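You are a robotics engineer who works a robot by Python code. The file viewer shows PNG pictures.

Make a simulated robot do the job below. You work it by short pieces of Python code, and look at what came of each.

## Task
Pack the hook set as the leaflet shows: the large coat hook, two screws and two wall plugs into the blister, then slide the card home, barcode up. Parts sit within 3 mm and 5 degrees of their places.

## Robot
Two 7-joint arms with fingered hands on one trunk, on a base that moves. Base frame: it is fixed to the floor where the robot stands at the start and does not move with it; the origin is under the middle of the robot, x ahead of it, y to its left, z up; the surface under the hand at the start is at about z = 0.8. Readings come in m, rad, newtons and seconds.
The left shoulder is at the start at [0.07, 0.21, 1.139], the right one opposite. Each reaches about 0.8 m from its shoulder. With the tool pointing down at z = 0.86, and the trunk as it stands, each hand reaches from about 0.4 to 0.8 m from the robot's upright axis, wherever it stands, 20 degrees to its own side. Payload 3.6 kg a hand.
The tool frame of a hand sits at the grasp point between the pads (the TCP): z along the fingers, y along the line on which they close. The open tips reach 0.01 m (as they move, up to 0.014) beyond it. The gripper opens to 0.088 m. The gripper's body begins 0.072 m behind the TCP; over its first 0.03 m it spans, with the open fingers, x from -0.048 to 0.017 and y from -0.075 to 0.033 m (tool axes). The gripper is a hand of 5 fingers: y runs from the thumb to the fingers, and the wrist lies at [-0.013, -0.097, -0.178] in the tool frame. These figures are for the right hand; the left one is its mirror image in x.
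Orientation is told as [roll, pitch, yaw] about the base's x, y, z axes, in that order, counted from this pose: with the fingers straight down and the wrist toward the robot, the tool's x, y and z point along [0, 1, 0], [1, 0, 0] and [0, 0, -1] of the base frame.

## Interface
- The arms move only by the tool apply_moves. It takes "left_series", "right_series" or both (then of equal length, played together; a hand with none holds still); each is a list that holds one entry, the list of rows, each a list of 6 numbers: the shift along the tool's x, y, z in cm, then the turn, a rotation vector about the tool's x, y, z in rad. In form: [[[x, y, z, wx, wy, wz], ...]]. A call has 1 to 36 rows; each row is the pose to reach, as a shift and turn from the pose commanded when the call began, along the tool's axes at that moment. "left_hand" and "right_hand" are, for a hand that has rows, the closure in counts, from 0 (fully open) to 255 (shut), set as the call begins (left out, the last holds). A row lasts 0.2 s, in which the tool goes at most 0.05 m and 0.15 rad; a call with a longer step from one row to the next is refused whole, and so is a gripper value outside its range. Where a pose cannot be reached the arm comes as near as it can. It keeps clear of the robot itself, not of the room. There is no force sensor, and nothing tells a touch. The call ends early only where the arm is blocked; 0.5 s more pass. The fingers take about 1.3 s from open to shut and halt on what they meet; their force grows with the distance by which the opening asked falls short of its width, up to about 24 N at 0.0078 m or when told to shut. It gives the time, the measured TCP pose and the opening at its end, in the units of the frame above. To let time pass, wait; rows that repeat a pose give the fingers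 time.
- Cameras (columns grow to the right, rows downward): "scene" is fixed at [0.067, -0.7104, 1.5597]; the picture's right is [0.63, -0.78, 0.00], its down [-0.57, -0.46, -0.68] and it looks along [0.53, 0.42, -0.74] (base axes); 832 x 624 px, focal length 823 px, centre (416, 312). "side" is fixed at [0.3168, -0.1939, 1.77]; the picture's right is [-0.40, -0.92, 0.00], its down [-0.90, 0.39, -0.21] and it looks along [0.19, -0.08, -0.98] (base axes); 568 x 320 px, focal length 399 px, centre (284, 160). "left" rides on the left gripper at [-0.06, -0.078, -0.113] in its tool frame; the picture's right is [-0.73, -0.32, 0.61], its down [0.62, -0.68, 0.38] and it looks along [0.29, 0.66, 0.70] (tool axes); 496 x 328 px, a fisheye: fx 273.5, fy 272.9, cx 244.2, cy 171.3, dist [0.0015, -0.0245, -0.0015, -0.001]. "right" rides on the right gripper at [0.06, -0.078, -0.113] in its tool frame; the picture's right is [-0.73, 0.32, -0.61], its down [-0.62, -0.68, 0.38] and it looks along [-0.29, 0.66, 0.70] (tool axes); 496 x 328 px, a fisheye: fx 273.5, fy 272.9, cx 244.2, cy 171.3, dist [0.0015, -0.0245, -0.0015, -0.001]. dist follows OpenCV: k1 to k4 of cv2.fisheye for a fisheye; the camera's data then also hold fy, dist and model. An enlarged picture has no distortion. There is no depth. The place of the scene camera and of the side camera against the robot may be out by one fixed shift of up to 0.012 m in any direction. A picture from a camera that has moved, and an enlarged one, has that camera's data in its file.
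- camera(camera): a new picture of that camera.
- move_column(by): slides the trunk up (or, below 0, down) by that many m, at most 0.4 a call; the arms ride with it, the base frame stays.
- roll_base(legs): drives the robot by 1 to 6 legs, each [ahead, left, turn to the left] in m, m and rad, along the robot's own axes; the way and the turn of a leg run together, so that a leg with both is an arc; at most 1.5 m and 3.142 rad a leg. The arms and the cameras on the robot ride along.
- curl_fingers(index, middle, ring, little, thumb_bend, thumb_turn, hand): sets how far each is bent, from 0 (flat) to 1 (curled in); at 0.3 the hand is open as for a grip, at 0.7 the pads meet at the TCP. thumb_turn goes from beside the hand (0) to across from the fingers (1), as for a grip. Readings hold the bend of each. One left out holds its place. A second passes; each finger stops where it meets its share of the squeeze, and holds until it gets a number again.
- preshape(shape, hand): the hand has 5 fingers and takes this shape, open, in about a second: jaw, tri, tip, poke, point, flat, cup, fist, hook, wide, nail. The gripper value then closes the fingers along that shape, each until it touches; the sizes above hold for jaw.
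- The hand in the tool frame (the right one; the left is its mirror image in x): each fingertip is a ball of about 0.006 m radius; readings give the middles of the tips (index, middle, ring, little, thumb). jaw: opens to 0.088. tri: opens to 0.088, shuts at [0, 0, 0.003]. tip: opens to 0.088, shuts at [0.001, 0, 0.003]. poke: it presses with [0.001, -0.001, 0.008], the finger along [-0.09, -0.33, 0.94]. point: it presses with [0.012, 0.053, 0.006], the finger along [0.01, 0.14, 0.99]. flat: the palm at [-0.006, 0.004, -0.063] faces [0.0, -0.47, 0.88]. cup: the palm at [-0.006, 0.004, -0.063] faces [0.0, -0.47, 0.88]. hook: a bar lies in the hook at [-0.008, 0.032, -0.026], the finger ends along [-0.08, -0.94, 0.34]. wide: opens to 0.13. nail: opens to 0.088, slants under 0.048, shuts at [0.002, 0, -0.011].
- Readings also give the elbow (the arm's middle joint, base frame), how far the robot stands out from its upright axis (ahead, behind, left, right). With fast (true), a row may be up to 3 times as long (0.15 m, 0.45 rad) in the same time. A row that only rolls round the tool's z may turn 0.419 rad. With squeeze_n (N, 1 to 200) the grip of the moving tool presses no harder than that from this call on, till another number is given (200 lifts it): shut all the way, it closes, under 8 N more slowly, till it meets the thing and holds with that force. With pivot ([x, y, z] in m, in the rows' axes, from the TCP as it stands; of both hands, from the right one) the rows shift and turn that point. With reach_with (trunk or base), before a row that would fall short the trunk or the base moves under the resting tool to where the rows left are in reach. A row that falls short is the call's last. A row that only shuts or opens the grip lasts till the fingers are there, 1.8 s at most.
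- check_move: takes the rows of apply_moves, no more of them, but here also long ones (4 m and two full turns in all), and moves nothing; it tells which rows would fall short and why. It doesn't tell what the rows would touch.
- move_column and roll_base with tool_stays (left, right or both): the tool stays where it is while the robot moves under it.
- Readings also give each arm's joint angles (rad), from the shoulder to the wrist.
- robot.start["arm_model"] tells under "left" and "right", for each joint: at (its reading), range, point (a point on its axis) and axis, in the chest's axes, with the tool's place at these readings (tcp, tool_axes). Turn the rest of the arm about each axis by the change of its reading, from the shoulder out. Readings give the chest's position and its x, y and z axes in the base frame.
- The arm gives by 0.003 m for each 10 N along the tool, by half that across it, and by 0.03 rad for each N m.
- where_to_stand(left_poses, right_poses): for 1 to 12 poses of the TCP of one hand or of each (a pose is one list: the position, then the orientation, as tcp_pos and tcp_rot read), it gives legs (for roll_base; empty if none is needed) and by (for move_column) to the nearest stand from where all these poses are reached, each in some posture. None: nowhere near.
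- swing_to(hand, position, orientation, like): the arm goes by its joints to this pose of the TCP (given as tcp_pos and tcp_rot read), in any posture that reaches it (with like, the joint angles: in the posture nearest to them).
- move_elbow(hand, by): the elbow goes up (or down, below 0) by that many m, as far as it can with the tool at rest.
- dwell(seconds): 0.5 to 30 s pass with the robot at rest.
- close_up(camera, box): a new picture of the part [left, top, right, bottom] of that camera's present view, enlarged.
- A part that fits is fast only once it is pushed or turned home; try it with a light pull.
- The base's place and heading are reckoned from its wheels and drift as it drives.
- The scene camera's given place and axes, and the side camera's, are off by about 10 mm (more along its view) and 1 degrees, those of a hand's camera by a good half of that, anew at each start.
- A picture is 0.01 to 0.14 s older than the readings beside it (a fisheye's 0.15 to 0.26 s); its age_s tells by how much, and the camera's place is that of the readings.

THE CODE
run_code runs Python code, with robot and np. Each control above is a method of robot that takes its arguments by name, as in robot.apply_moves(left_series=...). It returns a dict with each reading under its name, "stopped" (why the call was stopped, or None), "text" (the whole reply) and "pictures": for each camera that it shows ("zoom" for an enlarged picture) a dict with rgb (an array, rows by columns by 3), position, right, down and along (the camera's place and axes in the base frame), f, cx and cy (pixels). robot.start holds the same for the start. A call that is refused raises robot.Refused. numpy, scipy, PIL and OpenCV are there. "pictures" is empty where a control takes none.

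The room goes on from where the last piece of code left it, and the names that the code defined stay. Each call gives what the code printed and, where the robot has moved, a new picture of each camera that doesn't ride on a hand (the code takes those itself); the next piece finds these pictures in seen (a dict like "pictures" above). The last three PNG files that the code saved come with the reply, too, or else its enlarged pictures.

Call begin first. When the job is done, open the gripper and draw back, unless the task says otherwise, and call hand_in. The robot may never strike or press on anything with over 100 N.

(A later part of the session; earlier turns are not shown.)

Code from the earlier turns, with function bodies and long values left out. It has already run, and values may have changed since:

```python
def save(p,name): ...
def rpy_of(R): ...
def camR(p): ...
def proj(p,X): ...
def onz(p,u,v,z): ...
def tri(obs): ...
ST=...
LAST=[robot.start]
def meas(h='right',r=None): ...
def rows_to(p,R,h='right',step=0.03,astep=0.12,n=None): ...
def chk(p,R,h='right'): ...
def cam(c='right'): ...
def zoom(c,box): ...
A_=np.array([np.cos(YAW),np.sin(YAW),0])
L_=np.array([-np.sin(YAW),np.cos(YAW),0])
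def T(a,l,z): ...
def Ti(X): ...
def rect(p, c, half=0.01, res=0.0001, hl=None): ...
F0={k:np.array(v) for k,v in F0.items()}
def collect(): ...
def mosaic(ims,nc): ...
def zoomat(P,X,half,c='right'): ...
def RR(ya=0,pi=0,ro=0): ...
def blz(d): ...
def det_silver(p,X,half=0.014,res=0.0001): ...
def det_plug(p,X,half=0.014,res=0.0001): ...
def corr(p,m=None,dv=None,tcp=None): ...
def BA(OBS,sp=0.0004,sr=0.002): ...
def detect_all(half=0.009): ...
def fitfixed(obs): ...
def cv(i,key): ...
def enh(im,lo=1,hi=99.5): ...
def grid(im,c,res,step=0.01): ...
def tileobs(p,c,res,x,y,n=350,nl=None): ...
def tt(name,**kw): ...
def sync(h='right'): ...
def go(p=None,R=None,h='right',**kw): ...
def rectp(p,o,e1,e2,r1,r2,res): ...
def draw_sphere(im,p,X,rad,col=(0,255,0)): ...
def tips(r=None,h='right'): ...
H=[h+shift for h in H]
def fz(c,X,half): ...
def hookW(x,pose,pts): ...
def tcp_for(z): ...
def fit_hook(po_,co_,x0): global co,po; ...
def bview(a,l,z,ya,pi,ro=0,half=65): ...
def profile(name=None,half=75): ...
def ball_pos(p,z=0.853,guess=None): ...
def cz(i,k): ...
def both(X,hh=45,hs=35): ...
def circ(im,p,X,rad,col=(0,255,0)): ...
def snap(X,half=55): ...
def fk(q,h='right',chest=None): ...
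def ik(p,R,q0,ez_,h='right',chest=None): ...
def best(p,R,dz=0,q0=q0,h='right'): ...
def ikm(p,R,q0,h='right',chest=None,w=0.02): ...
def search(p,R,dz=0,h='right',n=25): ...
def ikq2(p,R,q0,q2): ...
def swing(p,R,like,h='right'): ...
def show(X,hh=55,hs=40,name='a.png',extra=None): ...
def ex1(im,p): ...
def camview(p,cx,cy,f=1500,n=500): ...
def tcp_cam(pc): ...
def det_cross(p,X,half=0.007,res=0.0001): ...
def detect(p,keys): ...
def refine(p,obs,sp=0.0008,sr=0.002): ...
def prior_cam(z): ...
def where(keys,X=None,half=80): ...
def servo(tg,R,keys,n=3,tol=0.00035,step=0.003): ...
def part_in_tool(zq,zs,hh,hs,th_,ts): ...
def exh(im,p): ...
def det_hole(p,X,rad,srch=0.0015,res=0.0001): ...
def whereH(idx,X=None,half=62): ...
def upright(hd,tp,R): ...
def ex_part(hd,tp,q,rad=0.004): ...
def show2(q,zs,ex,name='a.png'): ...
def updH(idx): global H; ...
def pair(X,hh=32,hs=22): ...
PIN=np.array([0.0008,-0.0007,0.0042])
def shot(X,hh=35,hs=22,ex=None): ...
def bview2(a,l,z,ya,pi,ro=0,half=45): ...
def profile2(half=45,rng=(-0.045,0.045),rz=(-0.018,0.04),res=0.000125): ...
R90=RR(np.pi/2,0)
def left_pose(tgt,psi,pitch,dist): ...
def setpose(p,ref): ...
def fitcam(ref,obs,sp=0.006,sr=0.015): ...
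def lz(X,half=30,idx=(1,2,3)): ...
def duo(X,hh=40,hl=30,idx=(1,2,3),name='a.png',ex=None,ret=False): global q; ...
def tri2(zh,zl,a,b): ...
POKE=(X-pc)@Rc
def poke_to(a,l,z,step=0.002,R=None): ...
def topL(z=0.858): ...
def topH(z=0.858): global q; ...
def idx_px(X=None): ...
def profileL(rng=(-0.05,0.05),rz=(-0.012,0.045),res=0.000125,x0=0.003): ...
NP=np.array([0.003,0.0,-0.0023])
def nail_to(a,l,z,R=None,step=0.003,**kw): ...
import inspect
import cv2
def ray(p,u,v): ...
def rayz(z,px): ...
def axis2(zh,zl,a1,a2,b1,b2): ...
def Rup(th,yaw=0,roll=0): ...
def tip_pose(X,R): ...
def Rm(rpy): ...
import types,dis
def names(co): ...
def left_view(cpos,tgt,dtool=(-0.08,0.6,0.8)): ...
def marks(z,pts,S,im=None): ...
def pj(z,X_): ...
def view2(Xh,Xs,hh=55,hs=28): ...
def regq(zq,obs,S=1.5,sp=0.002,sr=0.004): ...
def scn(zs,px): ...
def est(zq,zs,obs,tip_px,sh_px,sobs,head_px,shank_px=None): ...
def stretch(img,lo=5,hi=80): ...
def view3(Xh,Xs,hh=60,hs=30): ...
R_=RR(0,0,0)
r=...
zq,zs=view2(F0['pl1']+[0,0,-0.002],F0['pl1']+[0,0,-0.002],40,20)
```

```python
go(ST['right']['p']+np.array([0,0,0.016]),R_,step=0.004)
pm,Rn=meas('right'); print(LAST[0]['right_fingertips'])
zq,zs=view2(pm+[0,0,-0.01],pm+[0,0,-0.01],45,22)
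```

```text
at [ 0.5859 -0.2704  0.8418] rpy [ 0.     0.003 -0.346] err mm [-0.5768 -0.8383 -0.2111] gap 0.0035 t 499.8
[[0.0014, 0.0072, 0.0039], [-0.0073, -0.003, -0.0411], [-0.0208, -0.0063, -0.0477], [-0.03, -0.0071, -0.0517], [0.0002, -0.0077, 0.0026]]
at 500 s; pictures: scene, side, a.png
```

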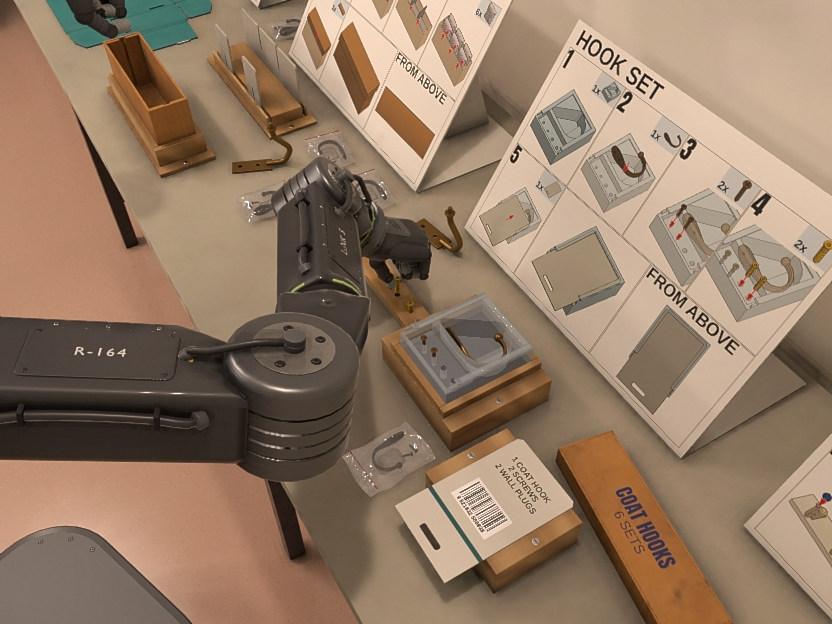

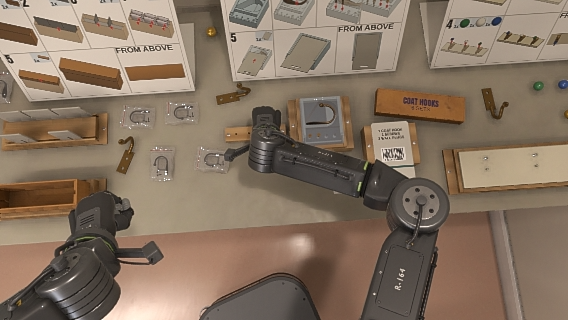

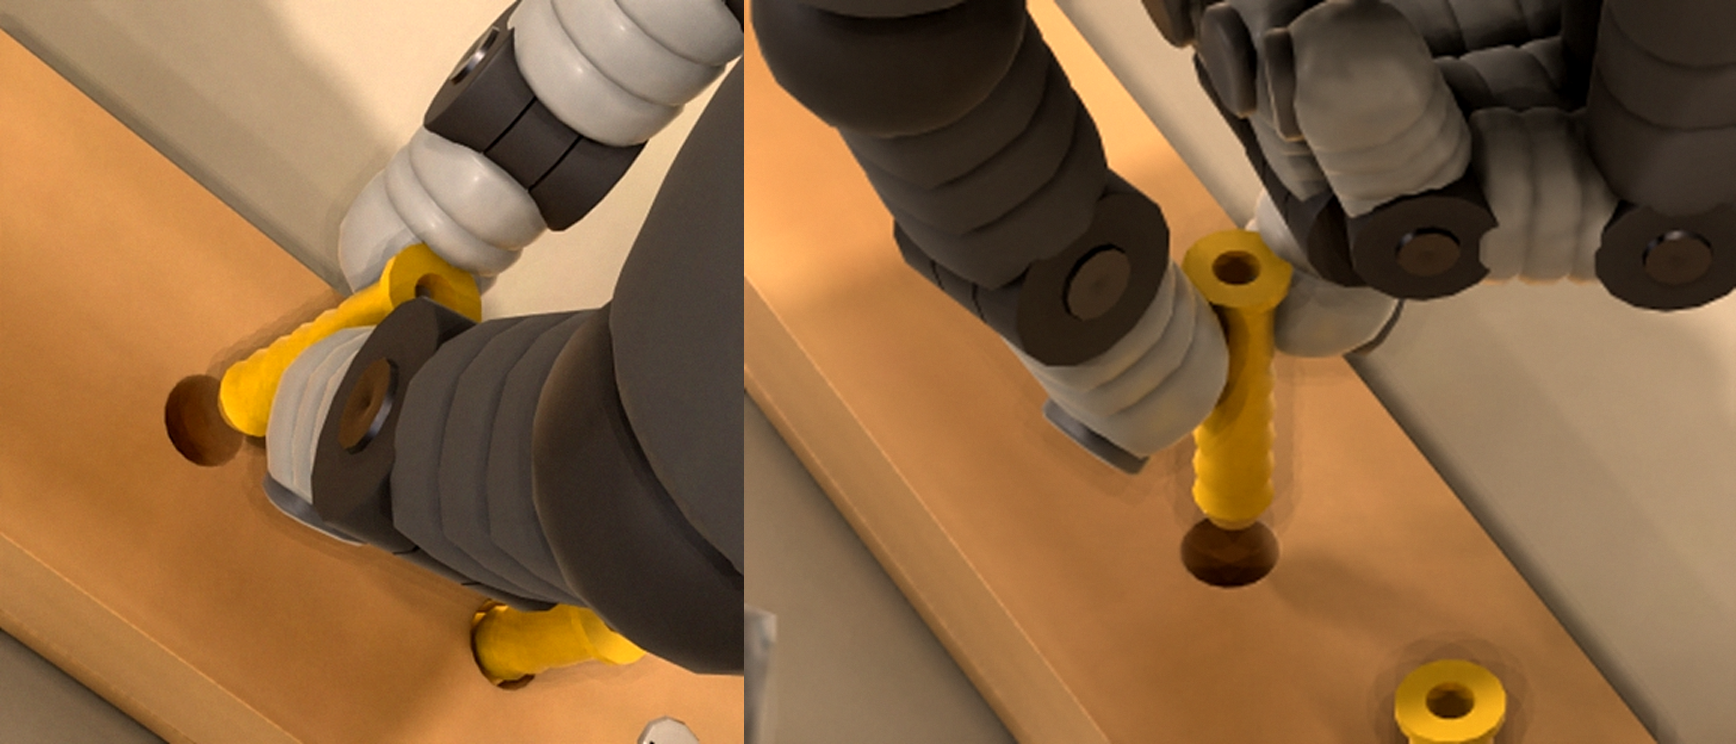

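```python
def tri3(zq,zs,a,b,off=(0,0)):
    u_,v_=scn(zs,(b[0]-off[0],b[1]-off[1])); return tri([(zq,a[0]/1.5,a[1]/1.5),(zs,u_,v_)])
hd,e1=tri3(zq,zs,(430,293),(1236,267)); tp,e2=tri3(zq,zs,(243,407),(1230,512)); hl,e3=tri3(zq,zs,(206,420),(1230,552))
print(Ti(hd)*1e3,e1,Ti(tp)*1e3,e2,Ti(hl)*1e3,e3,np.linalg.norm(hd-tp))
PHD=Rn.T@(hd-pm); PTP=Rn.T@(tp-pm); print(PHD,PTP)
p0=ST['right']['p'].copy()
go(np.array([p0[0],p0[1],0.912]),R_,step=0.012)
go(T(0.612,-0.13,0.912),R_,step=0.012)
go(T(0.612,-0.2095,0.912),R_,step=0.012)
go(T(0.612,-0.2095,0.892),R_,step=0.006)
pm,Rn=meas('right'); print(LAST[0]['right_fingertips'],LAST[0]['right_joint angles'])
zq,zs=view2(T(0.611,-0.209,0.868),T(0.611,-0.209,0.872),55,26)
for nm_,X_ in [('h1',H[1]),('h2',H[2]),('h3',H[3]),('tip',pm+Rn@PTP),('head',pm+Rn@PHD)]:
    print(nm_,pj(zq,X_)*1.5,pj(zs,X_)*744/624+[744,0])
```

```text
[643.8327 -54.131  840.8373] [0.01, 0.01] [642.3351 -54.8078 816.2301] [0.02, 0.02] [642.4034 -54.3712 811.3483] [0.07, 0.07] 0.024662004709050042
[0.0022 0.001  0.001 ] [ 0.0015 -0.0004  0.0256]
at [ 0.586  -0.2694  0.9117] rpy [ 0.     0.001 -0.346] err mm [-0.4768  0.1617 -0.3   ] gap 0.0035 t 502.0
at [ 0.5327 -0.3295  0.9108] rpy [ 0.002  0.001 -0.346] err mm [ 0.7274 -0.1838 -1.2   ] gap 0.0035 t 503.9
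at [ 0.5053 -0.4054  0.9128] rpy [ 0.002  0.003 -0.346] err mm [ 0.214  -1.2683  0.8   ] gap 0.0044 t 505.8
at [ 0.5055 -0.404   0.8922] rpy [ 0.002  0.003 -0.346] err mm [0.414  0.1317 0.2   ] gap 0.0045 t 507.1
[[0.0012, 0.0086, 0.0037], [-0.0068, -0.0035, -0.0398], [-0.021, -0.0067, -0.0459], [-0.03, -0.0071, -0.0517], [-0.0005, -0.0098, 0.0019]] [1.307, 1.4, -1.515, 1.943, 0.874, -1.04, 1.108]
h1 [157.3087 261.3936] [1095.3465  324.8321]
h2 [315.3456 377.7276] [1232.5767  501.4304]
h3 [464.187  487.6621] [1374.3598  684.404 ]
tip [370.3834 336.7534] [1236.4339  395.996 ]
head [521.6134 243.9097] [1256.0891  176.8338]
at 508 s; pictures: scene, side, a.png
```

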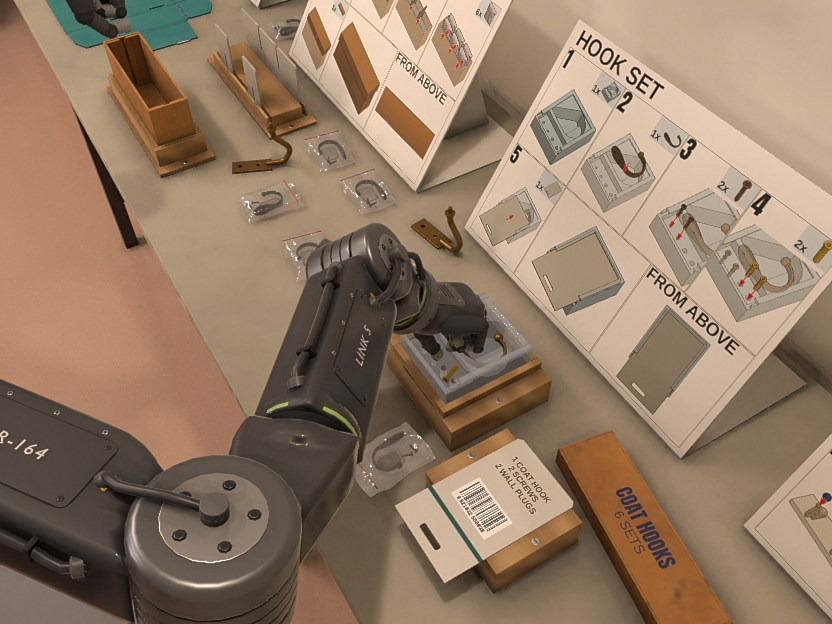

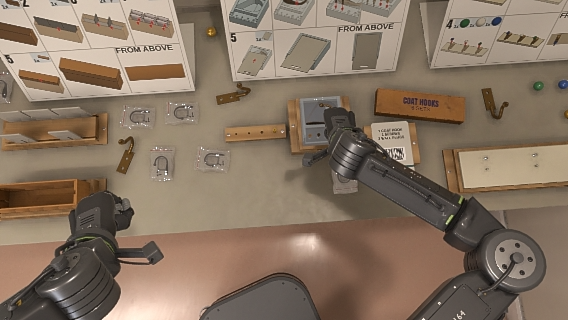

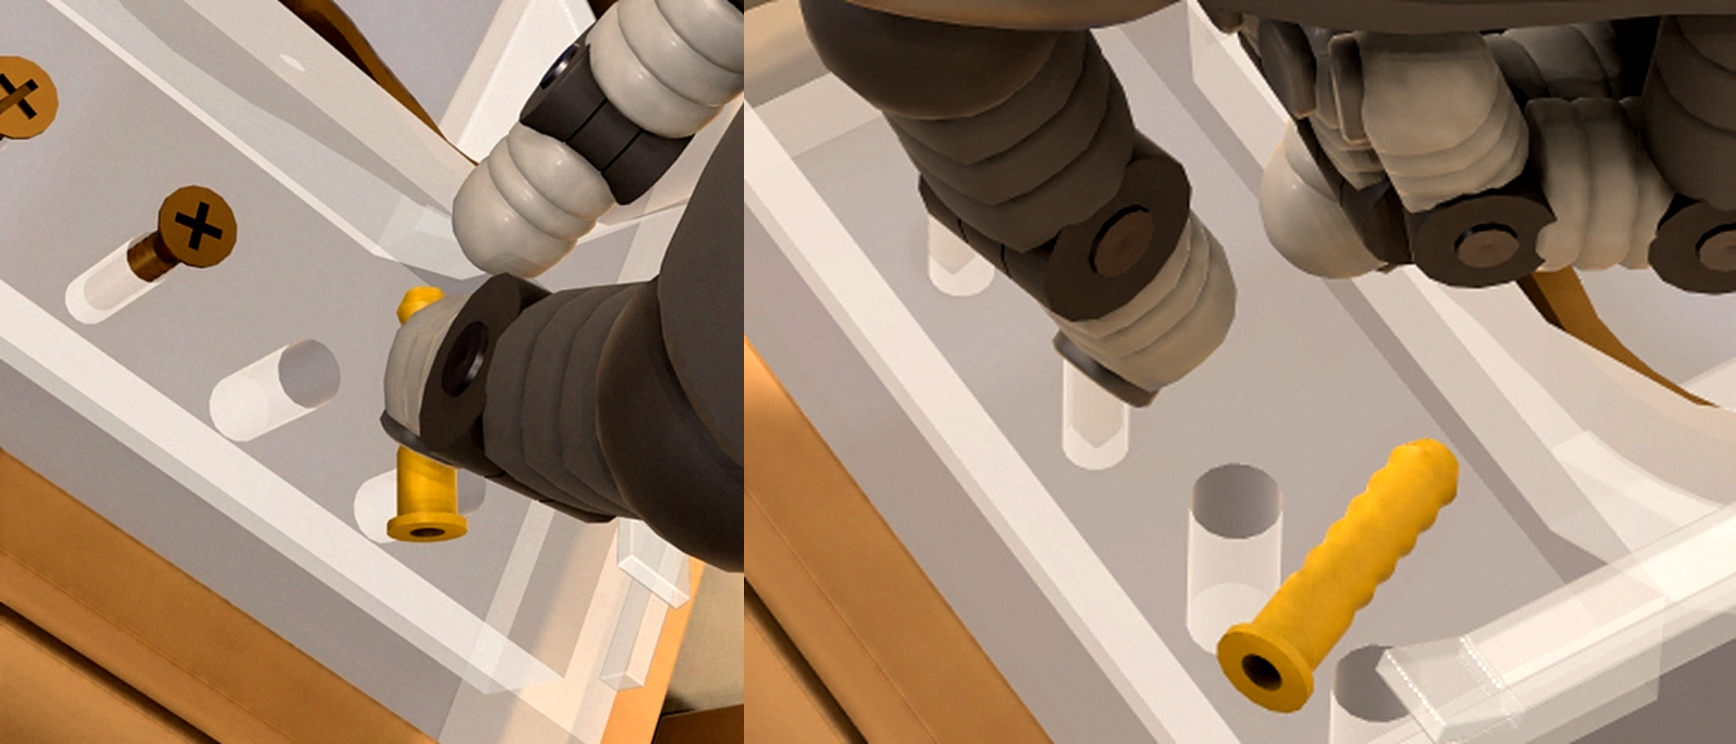

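```python
Xh,e1=tri3(zq,zs,(427,531),(1262,671),off=(3,0)); Xt,e2=tri3(zq,zs,(422,290),(1432,450),off=(3,0))
print(Ti(Xh)*1e3,e1,Ti(Xt)*1e3,e2)
go(T(0.612,-0.2095,0.93),R_,step=0.012,grip=255)
o_=bview(0.625,-0.255,0.95,0,0.35)
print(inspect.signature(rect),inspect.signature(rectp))
q=whereH([2],T(0.612,-0.205,0.858),55) if False else None
zq=snap(T(0.612,-0.205,0.858),62)
zs=fz('scene',T(0.612,-0.205,0.858),36)
save(np.hstack([cv2.resize(enh(zq['rgb']),(744,744),interpolation=cv2.INTER_CUBIC),cv2.resize(enh(zs['rgb']),(992,744),interpolation=cv2.INTER_CUBIC)]),'a.png')
for i_ in range(4): print(pj(zq,H[i_])*1.5,pj(zq,H[i_]+[0,0,0.01])*1.5)
```

```text
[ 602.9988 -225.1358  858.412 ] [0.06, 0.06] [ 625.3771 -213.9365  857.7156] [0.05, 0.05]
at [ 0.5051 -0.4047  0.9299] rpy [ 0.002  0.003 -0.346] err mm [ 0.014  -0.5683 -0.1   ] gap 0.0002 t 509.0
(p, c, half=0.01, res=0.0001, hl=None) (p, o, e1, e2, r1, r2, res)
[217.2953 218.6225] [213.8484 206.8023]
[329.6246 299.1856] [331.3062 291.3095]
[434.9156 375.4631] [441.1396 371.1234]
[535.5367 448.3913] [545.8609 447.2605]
at 512 s; pictures: scene, side, a.png
```

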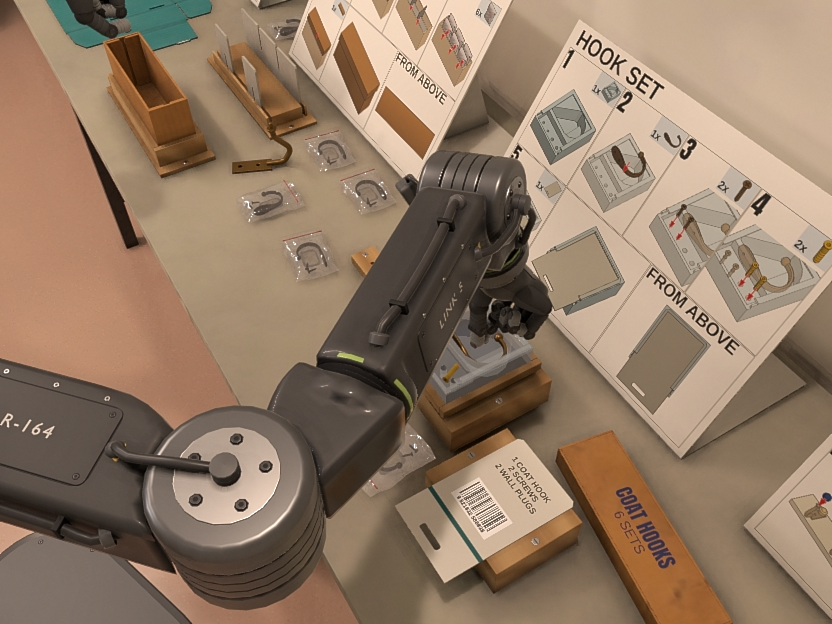

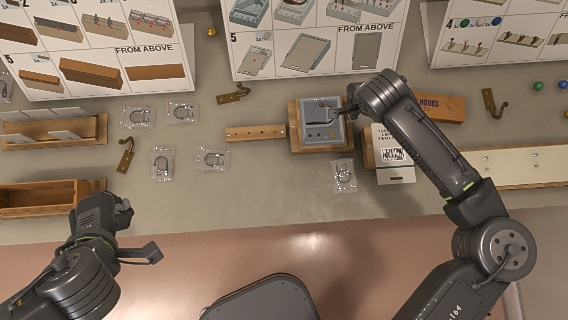

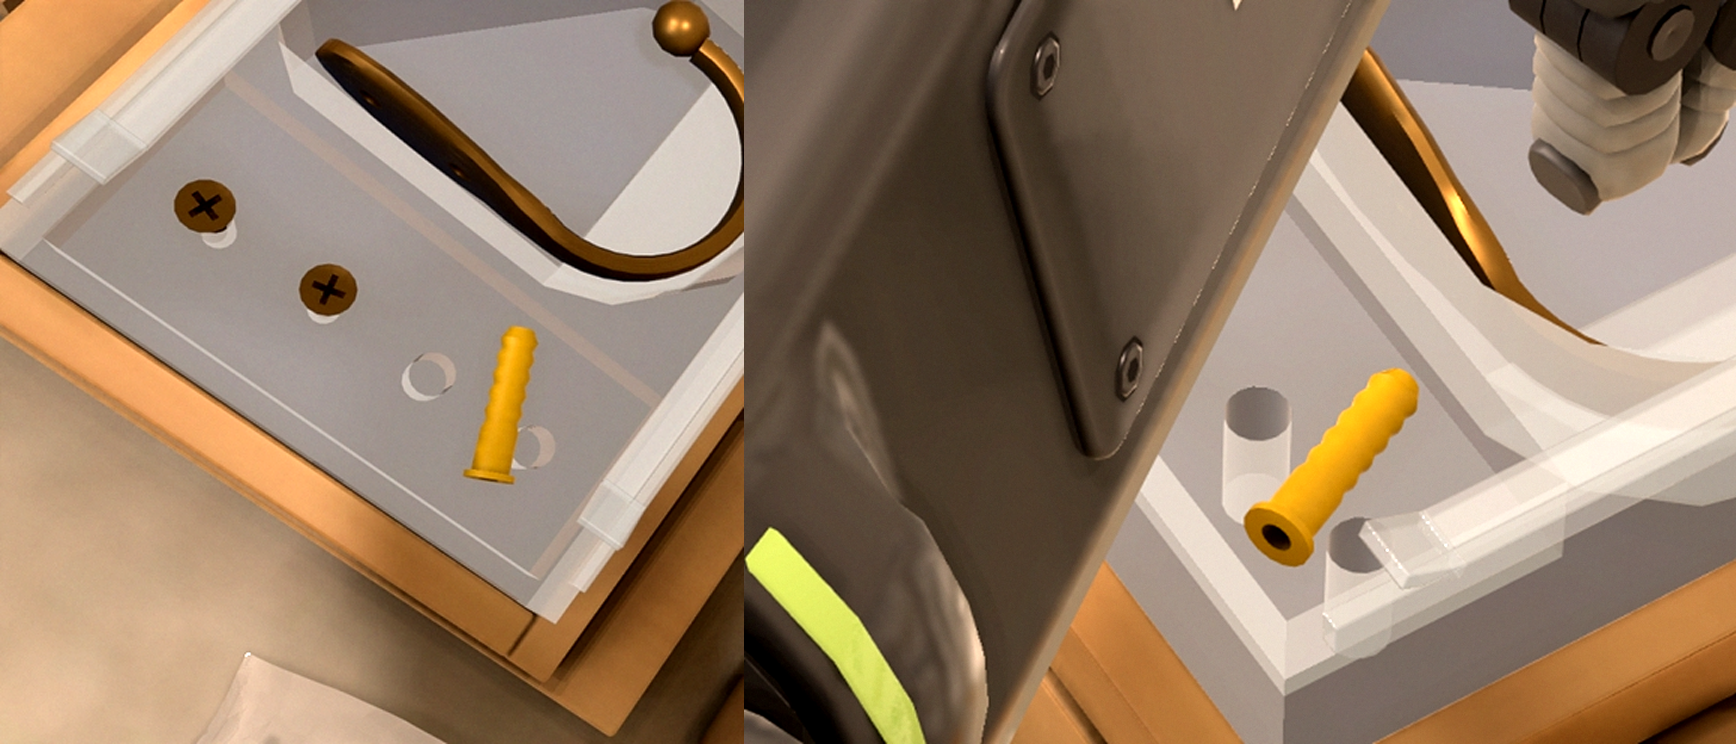

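```python
z1=regq(zq,[(H[2],(429,376)),(H[3],(530,449))])
def plan_view(z,zz,a0=0.585,a1=0.645,l0=-0.145,l1=-0.255,res=0.0001):
    aa=np.arange(a1,a0,-res); ll=np.arange(l0,l1,-res); LL,AA=np.meshgrid(ll,aa)
    P_=AA[...,None]*A_+LL[...,None]*L_+np.array([0,0,zz])
    d_=P_-np.array(z['position']); w_=d_@np.array(z['along'])
    u_=(z['cx']+z['f']*(d_@np.array(z['right']))/w_).astype(np.float32); v_=(z['cy']+z['f']*(d_@np.array(z['down']))/w_).astype(np.float32)
    im=np.ascontiguousarray(cv2.remap(enh(z['rgb']),u_,v_,cv2.INTER_CUBIC))
    for a_ in np.arange(np.ceil(a0*100)/100,a1,0.01):
        y_=int(round((a1-a_)/res)); cv2.line(im,(0,y_),(14,y_),(255,0,0),1); cv2.putText(im,'%.0f'%(a_*1e3),(16,y_+4),0,0.45,(255,0,0),1)
        for l_ in np.arange(np.floor(l0*100)/100,l1,-0.01): cv2.circle(im,(int(round((l0-l_)/res)),y_),1,(255,0,0),-1)
    for l_ in np.arange(np.floor(l0*100)/100,l1,-0.01):
        x_=int(round((l0-l_)/res)); cv2.putText(im,'%.0f'%(l_*1e3),(x_-18,14),0,0.45,(255,0,0),1)
    return im
print(Ti(z1['position']))
save(np.vstack([plan_view(z1,0.8552),plan_view(z1,0.868)]),'a.png')
```

```text
reg [ 0.49 -0.54  0.07] [-0.0006 -0.0003 -0.0001] [ 0.1 -0.  -0.   0. ]
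[ 0.5873 -0.2023  1.0821]
at 512 s; pictures: a.png
```

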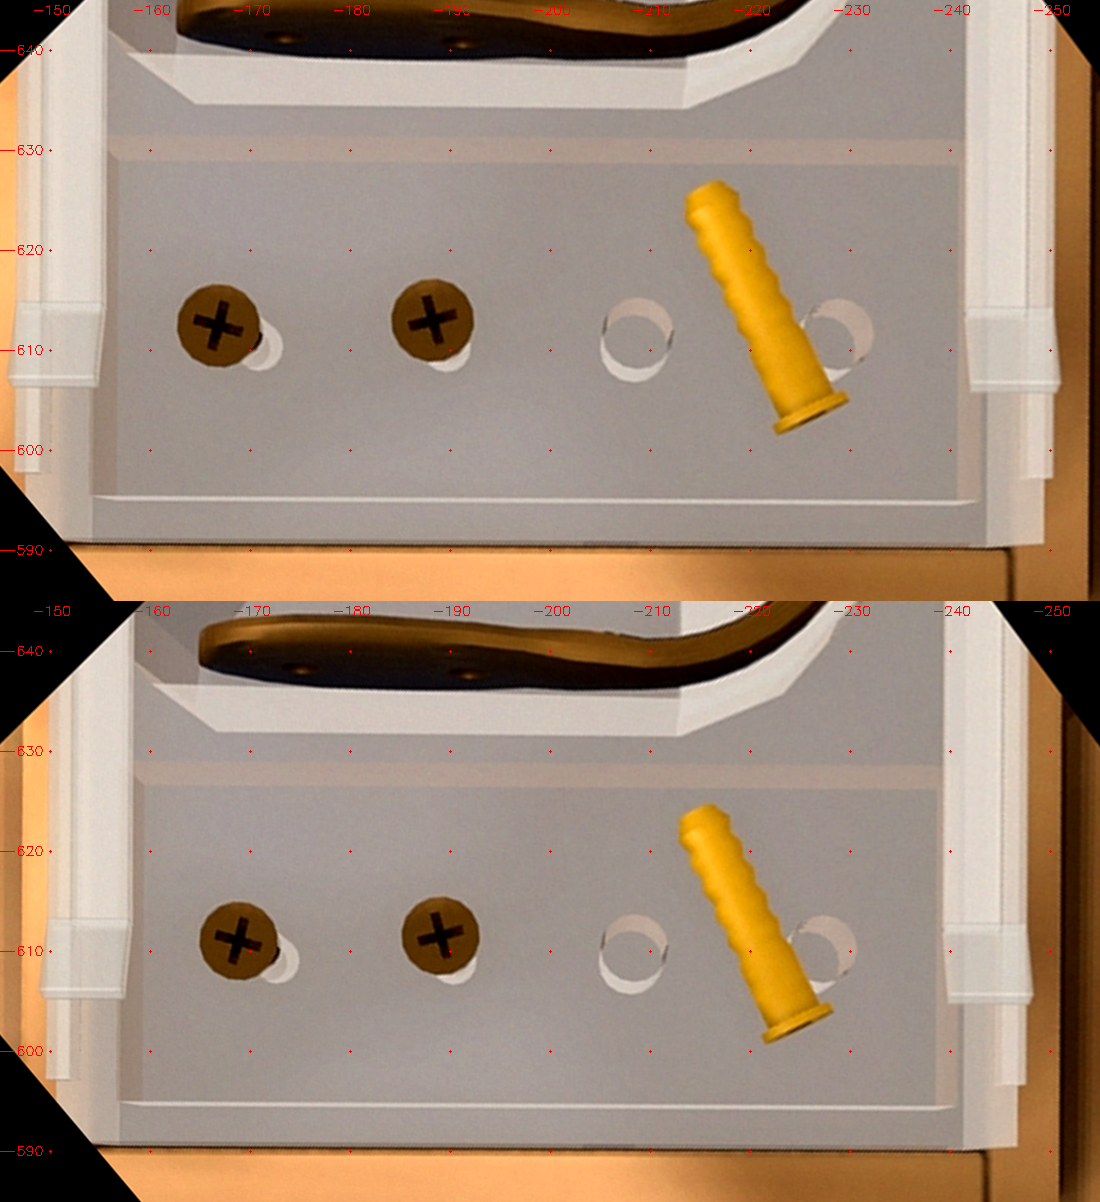

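```python
dis.dis(poke_to) if False else None
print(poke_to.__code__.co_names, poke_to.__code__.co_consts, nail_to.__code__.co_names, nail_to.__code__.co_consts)
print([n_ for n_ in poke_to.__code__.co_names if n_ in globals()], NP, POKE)
go(T(0.60,-0.21,0.95),RR(0,0,0),step=0.03,astep=0.1)
for spot in [(0.50,-0.12),(0.46,-0.18),(0.55,-0.07)]:
    for ya in [-45,-60,-75,110,120,130]:
        t_=robot.check_move(right_series=[rows_to(T(spot[0],spot[1],0.80),RR(np.radians(ya),0,0),'right')]) if False else None
import io,contextlib
def ck(p,R,h='right'):
    s_=io.StringIO()
    with contextlib.redirect_stdout(s_): t_=chk(p,R,h)
    t_=(str(t_) if t_ is not None else '')+s_.getvalue()
    return 'ok' if 'every row is in reach' in t_ else t_.split('\n')[0][:230]
for spot in [(0.50,-0.12),(0.46,-0.20)]:
    for ya in [-45,-60,-75,110,120,130]:
        print(spot,ya,ck(T(spot[0],spot[1],0.80),RR(np.radians(ya),0,0)))
```

```text
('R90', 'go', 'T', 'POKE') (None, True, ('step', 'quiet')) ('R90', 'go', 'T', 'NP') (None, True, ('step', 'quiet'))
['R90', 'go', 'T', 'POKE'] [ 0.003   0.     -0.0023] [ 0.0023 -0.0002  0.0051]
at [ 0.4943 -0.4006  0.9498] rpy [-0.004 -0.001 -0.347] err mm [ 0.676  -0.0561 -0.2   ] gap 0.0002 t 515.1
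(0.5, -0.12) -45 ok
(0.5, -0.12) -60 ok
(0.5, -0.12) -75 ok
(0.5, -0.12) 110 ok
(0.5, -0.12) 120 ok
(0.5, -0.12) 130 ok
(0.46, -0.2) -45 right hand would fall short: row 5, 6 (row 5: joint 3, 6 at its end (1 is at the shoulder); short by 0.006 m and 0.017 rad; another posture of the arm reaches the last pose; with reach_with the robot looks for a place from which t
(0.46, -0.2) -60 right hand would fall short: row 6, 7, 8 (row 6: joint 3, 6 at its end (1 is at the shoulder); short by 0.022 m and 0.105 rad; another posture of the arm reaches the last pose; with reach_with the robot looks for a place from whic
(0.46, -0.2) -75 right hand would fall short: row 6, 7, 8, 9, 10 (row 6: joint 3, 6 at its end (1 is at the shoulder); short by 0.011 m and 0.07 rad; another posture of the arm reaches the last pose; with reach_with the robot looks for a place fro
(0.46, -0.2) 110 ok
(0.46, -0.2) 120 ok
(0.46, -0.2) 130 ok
at 516 s; pictures: scene, side
```

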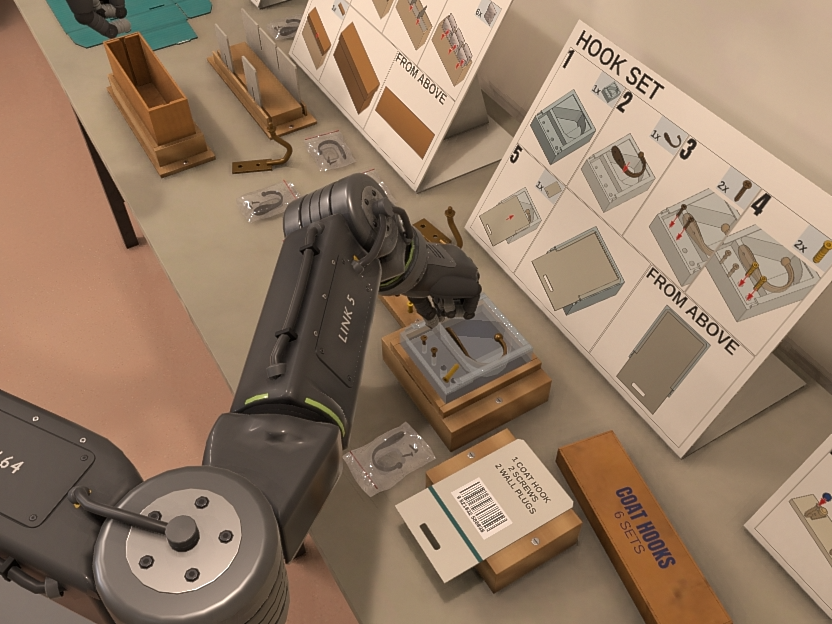

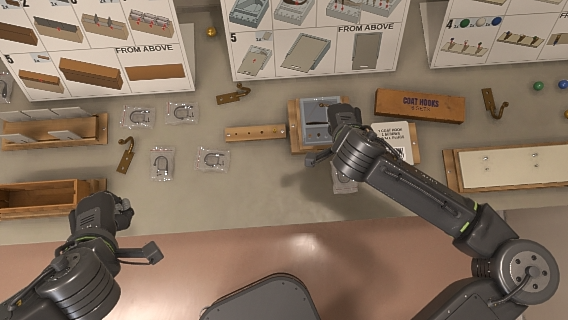

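```python
PL_OBS=(np.array([0.5638,-0.2382,0.9697]),Rm([0.003,-0.199,-1.347]))
go(T(0.61,-0.23,0.95),R90,step=0.03,astep=0.13)
r=robot.preshape(shape='poke',hand='right'); LAST[0]=r
print(r['right_joint angles'],r['right_fingertips'])
go(PL_OBS[0]+np.array([-0.03,0.04,0.06]),PL_OBS[1],h='left',step=0.03,astep=0.12)
go(PL_OBS[0],PL_OBS[1],h='left',step=0.02)
poke_to(0.612,-0.2322,0.885,step=0.015)
def view4(X,hh=50,hl=36):
    zq=snap(X,hh)
    f_=robot.camera(camera='left')['pictures']['left']
    d_=X-np.array(f_['position']); v_=np.array([d_@np.array(f_[k_]) for k_ in ['right','down','along']])
    K=np.array([[f_['f'],0,f_['cx']],[0,f_['fy'],f_['cy']],[0,0,1.]])
    uv=cv2.fisheye.distortPoints(np.array([[[v_[0]/v_[2],v_[1]/v_[2]]]]),K,np.array(f_['dist'],float))[0,0]
    zl=robot.close_up(camera='left',box=[int(uv[0]-hl),int(uv[1]-hl),int(uv[0]+hl),int(uv[1]+hl)])['pictures']['zoom']
    save(np.hstack([cv2.resize(enh(z_['rgb']),(744,744),interpolation=cv2.INTER_CUBIC) for z_ in (zq,zl)]),'a.png')
    return zq,zl
zq,zl=view4(T(0.612,-0.212,0.862),55,38)
for i_ in range(4): print(i_,pj(zq,H[i_])*1.5,pj(zl,H[i_])*1.5+[744,0],'top',pj(zq,H[i_]+[0,0,.01])*1.5,pj(zl,H[i_]+[0,0,.01])*1.5+[744,0])
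```

```text
at [ 0.496  -0.4226  0.9499] rpy [-0.002 -0.005  1.225] err mm [-0.2708  0.1473 -0.1   ] gap 0.0002 t 520.8
[1.398, 1.297, -1.396, 1.335, 2.135, -1.339, -1.267] [[0.0022, 0.0062, 0.0036], [-0.0078, -0.0029, -0.0351], [-0.0207, -0.0058, -0.0408], [-0.032, -0.0076, -0.0469], [0.0088, 0.0023, -0.0323]]
at [ 0.5322 -0.1975  1.0282] rpy [ 0.005 -0.197 -1.344] err mm [-1.6  0.7 -1.5] gap 0.0 t 525.5
at [ 0.5635 -0.2376  0.971 ] rpy [ 0.005 -0.197 -1.344] err mm [-0.3  0.6  1.3] gap 0.0 t 526.8
0 [480.6556 108.0505] [1098.9154  678.6784] top [531.5447  71.581 ] [1063.2498  634.648 ]
1 [420.2237 223.6034] [1104.9254  560.9172] top [472.4085 188.8614] [1070.6281  516.1482]
2 [351.2108 353.9403] [1111.0337  451.1996] top [404.5392 321.7694] [1077.9947  405.8668]
3 [270.6491 505.6667] [1116.9872  348.032 ] top [324.8271 477.3828] [1085.1341  302.3072]
at 529 s; pictures: scene, side, a.png
```

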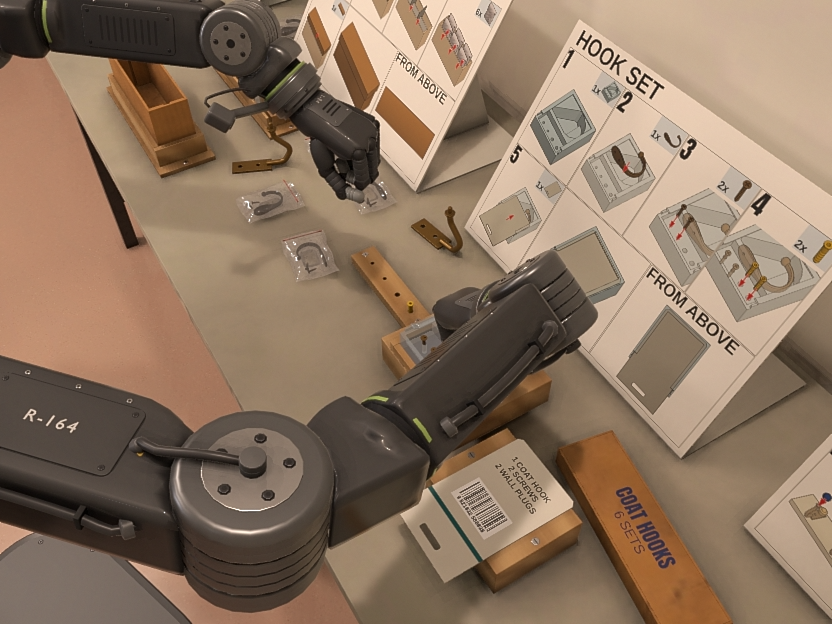

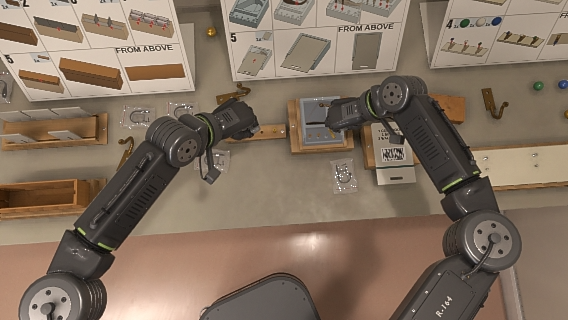

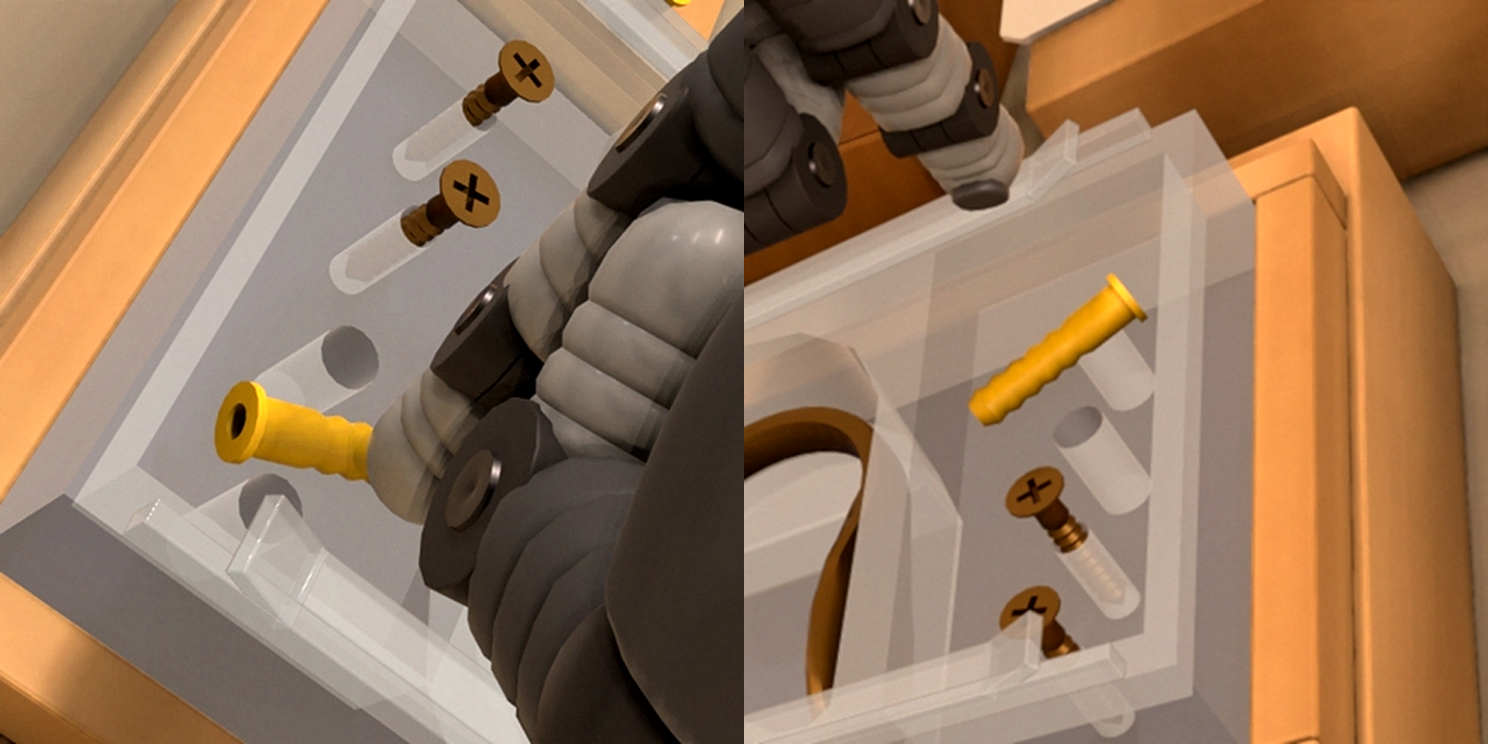

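```python
S1=T(0.6113,-0.1685,0.8652); S2=T(0.6119,-0.189,0.8652)
def L2(p_): return (p_[0]-744,p_[1])
zl1=regq(zl,[(H[2],L2((1078,426))),(S2,L2((1034,492))),(S1,L2((1030,608))),(H[1],L2((1071,539)))],sp=0.005,sr=0.012)
zq1=regq(zq,[(H[2],(350,357)),(H[3],(270,508)),(S2,(470,193)),(S1,(526,71))])
pm,Rn=meas('right')
for t_ in [POKE,np.array([0.0022,0.0062,0.0045])]:
    print(pj(zq1,pm+Rn@t_)*1.5,pj(zl1,pm+Rn@t_)*1.5+[744,0])
Y,e=tri2(zq1,zl1,(430,465),(978,162)); print(Ti(Y)*1e3,e,Rn.T@(Y-pm))
Y,e=tri2(zq1,zl1,(237,421),(1128,296)); print('head',Ti(Y)*1e3,e)
print(LAST[0]['right_fingertips'])
```

```text
reg [-0.94  2.54 -1.97] [ 0.0056  0.0061 -0.0028] [ 0.3  1.8 -0.8 -0.8 -0.1  1.7  0.7 -2.7]
reg [-0.4  -0.23  0.62] [ 0.0031  0.0011 -0.0059] [-1.6 -1.3 -0.9 -0.4  1.8  1.8  0.8 -0. ]
[425.5934 457.5693] [988.2706 162.2558]
[456.2584 398.3821] [982.7853 190.8217]
[ 612.0457 -233.6441  885.1245] [0.4, 0.4] [ 0.0013 -0.0006  0.0048]
head [ 602.5494 -225.8831  859.7248] [0.01, 0.01]
[[0.0027, -0.0009, 0.0011], [-0.0087, -0.0037, -0.0399], [-0.0212, -0.0061, -0.0459], [-0.0318, -0.007, -0.0521], [0.005, -0.0027, -0.0342]]
at 529 s; pictures: none, as the robot has not moved
```

```python
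poke_to(0.6122,-0.2302,0.878,step=0.004)
poke_to(0.6122,-0.2302,0.8632,step=0.003)
print(LAST[0]['right_fingertips'][0],Ti(meas('right')[0]))
poke_to(0.6115,-0.2185,0.8632,step=0.001)
print(LAST[0]['right_fingertips'][0])
zq,zl=view4(T(0.612,-0.212,0.862),55,38)
```

```text
[0.0027, -0.0009, 0.0011] [ 0.6138 -0.2302  0.8688]
[0.0027, -0.0009, 0.0011]
at 534 s; pictures: scene, side, a.png
```

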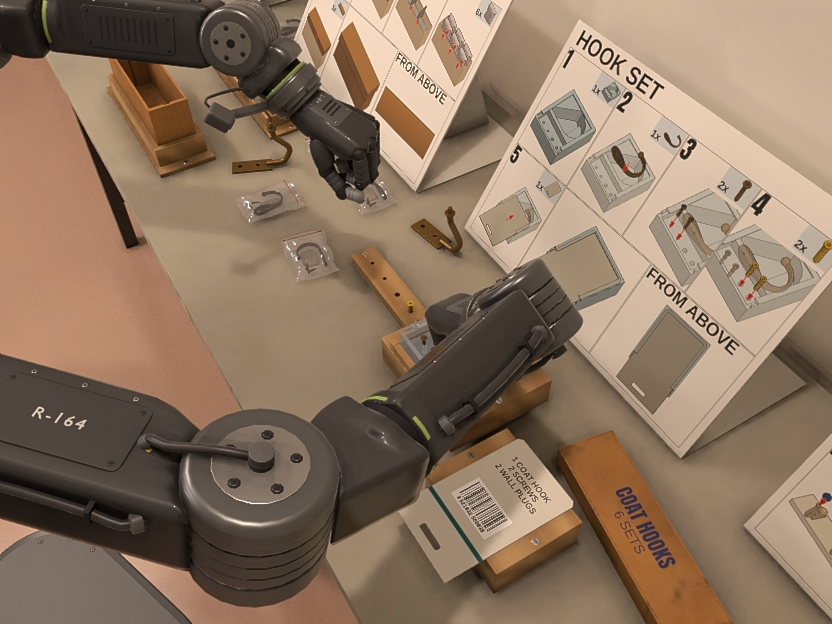

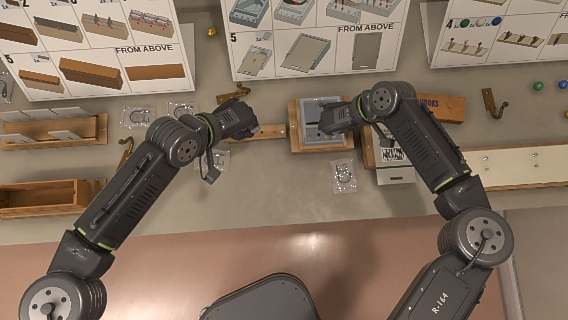

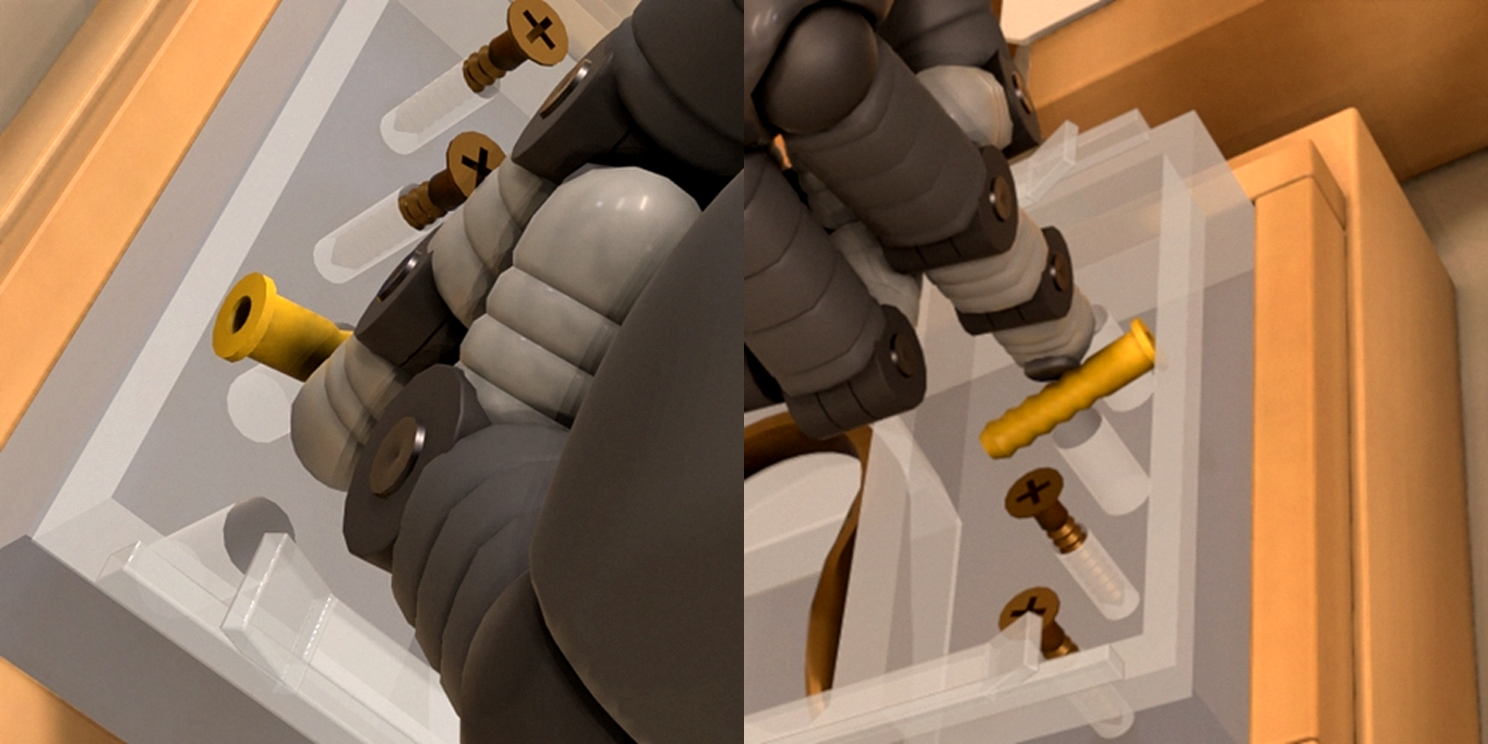

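```python
def onzL(px,z,zz=None):
    o_,d_=rayz(zl1 if zz is None else zz,L2(px)); return o_+d_*(z-o_[2])/d_[2]
hd=onzL((1144,341),0.8592); tp=onzL((984,446),0.858)
print(Ti(hd)*1e3,Ti(tp)*1e3,np.linalg.norm(hd-tp)); d_=Ti(tp)-Ti(hd); print(np.degrees(np.arctan2(d_[1],d_[0])))
```

```text
[ 600.2868 -216.3707  859.2   ] [ 623.7968 -208.645   858.    ] 0.024775854824008643
18.191256451997948
at 534 s; pictures: none, as the robot has not moved
```

```python
poke_to(0.6112,-0.2215,0.8632,step=0.002)
poke_to(0.6072,-0.2235,0.8632,step=0.002)
poke_to(0.6090,-0.2130,0.8632,step=0.001)
print(LAST[0]['right_fingertips'][0])
zq,zl=view4(T(0.612,-0.212,0.862),55,38)
```

```text
[0.0027, -0.0009, 0.0011]
at 539 s; pictures: scene, side, a.png
```

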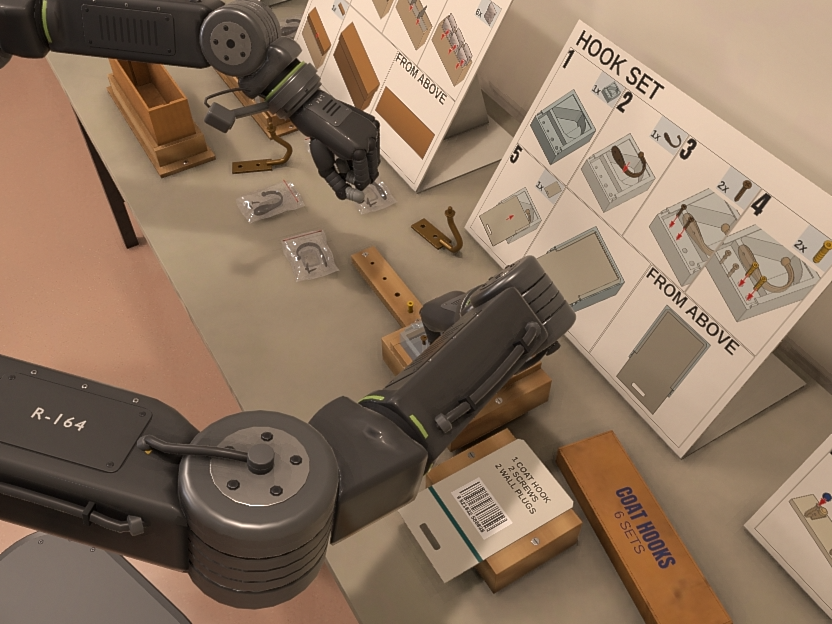

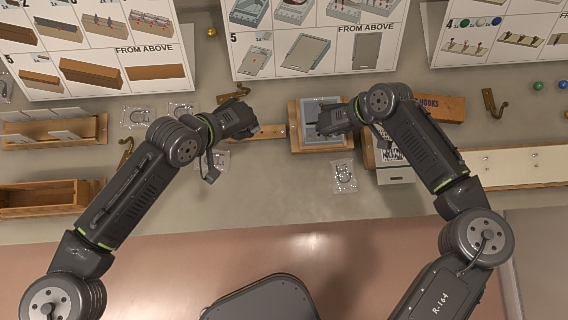

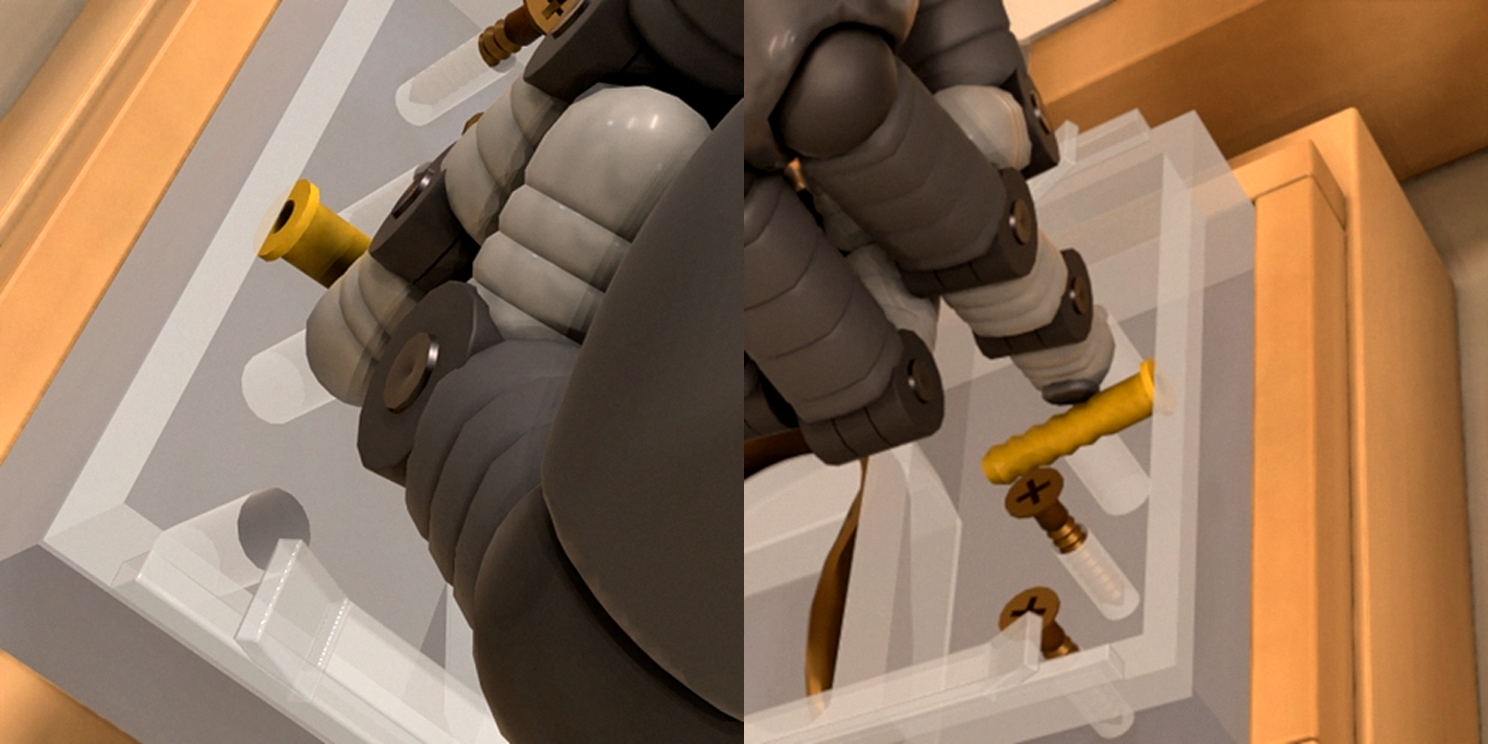

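```python
hd=onzL((1160,387),0.8592); tp=onzL((984,471),0.858)
print(Ti(hd)*1e3,Ti(tp)*1e3,np.linalg.norm(hd-tp)); d_=Ti(tp)-Ti(hd); print(np.degrees(np.arctan2(d_[1],d_[0])))
poke_to(0.6090,-0.2150,0.8632,step=0.002)
poke_to(0.6090,-0.2150,0.872,step=0.003)
poke_to(0.6075,-0.2060,0.872,step=0.003)
poke_to(0.6075,-0.2060,0.8685,step=0.002)
print(LAST[0]['right_fingertips'][0], Ti(meas('right')[0]))
zq,zl=view4(T(0.612,-0.212,0.862),55,38)
```

```text
[ 597.8854 -206.486   859.2   ] [ 623.4817 -203.7047  858.    ] 0.02577485243348519
6.20148512998368
[0.0027, -0.0009, 0.0011] [ 0.6103 -0.2062  0.8733]
at 544 s; pictures: scene, side, a.png
```

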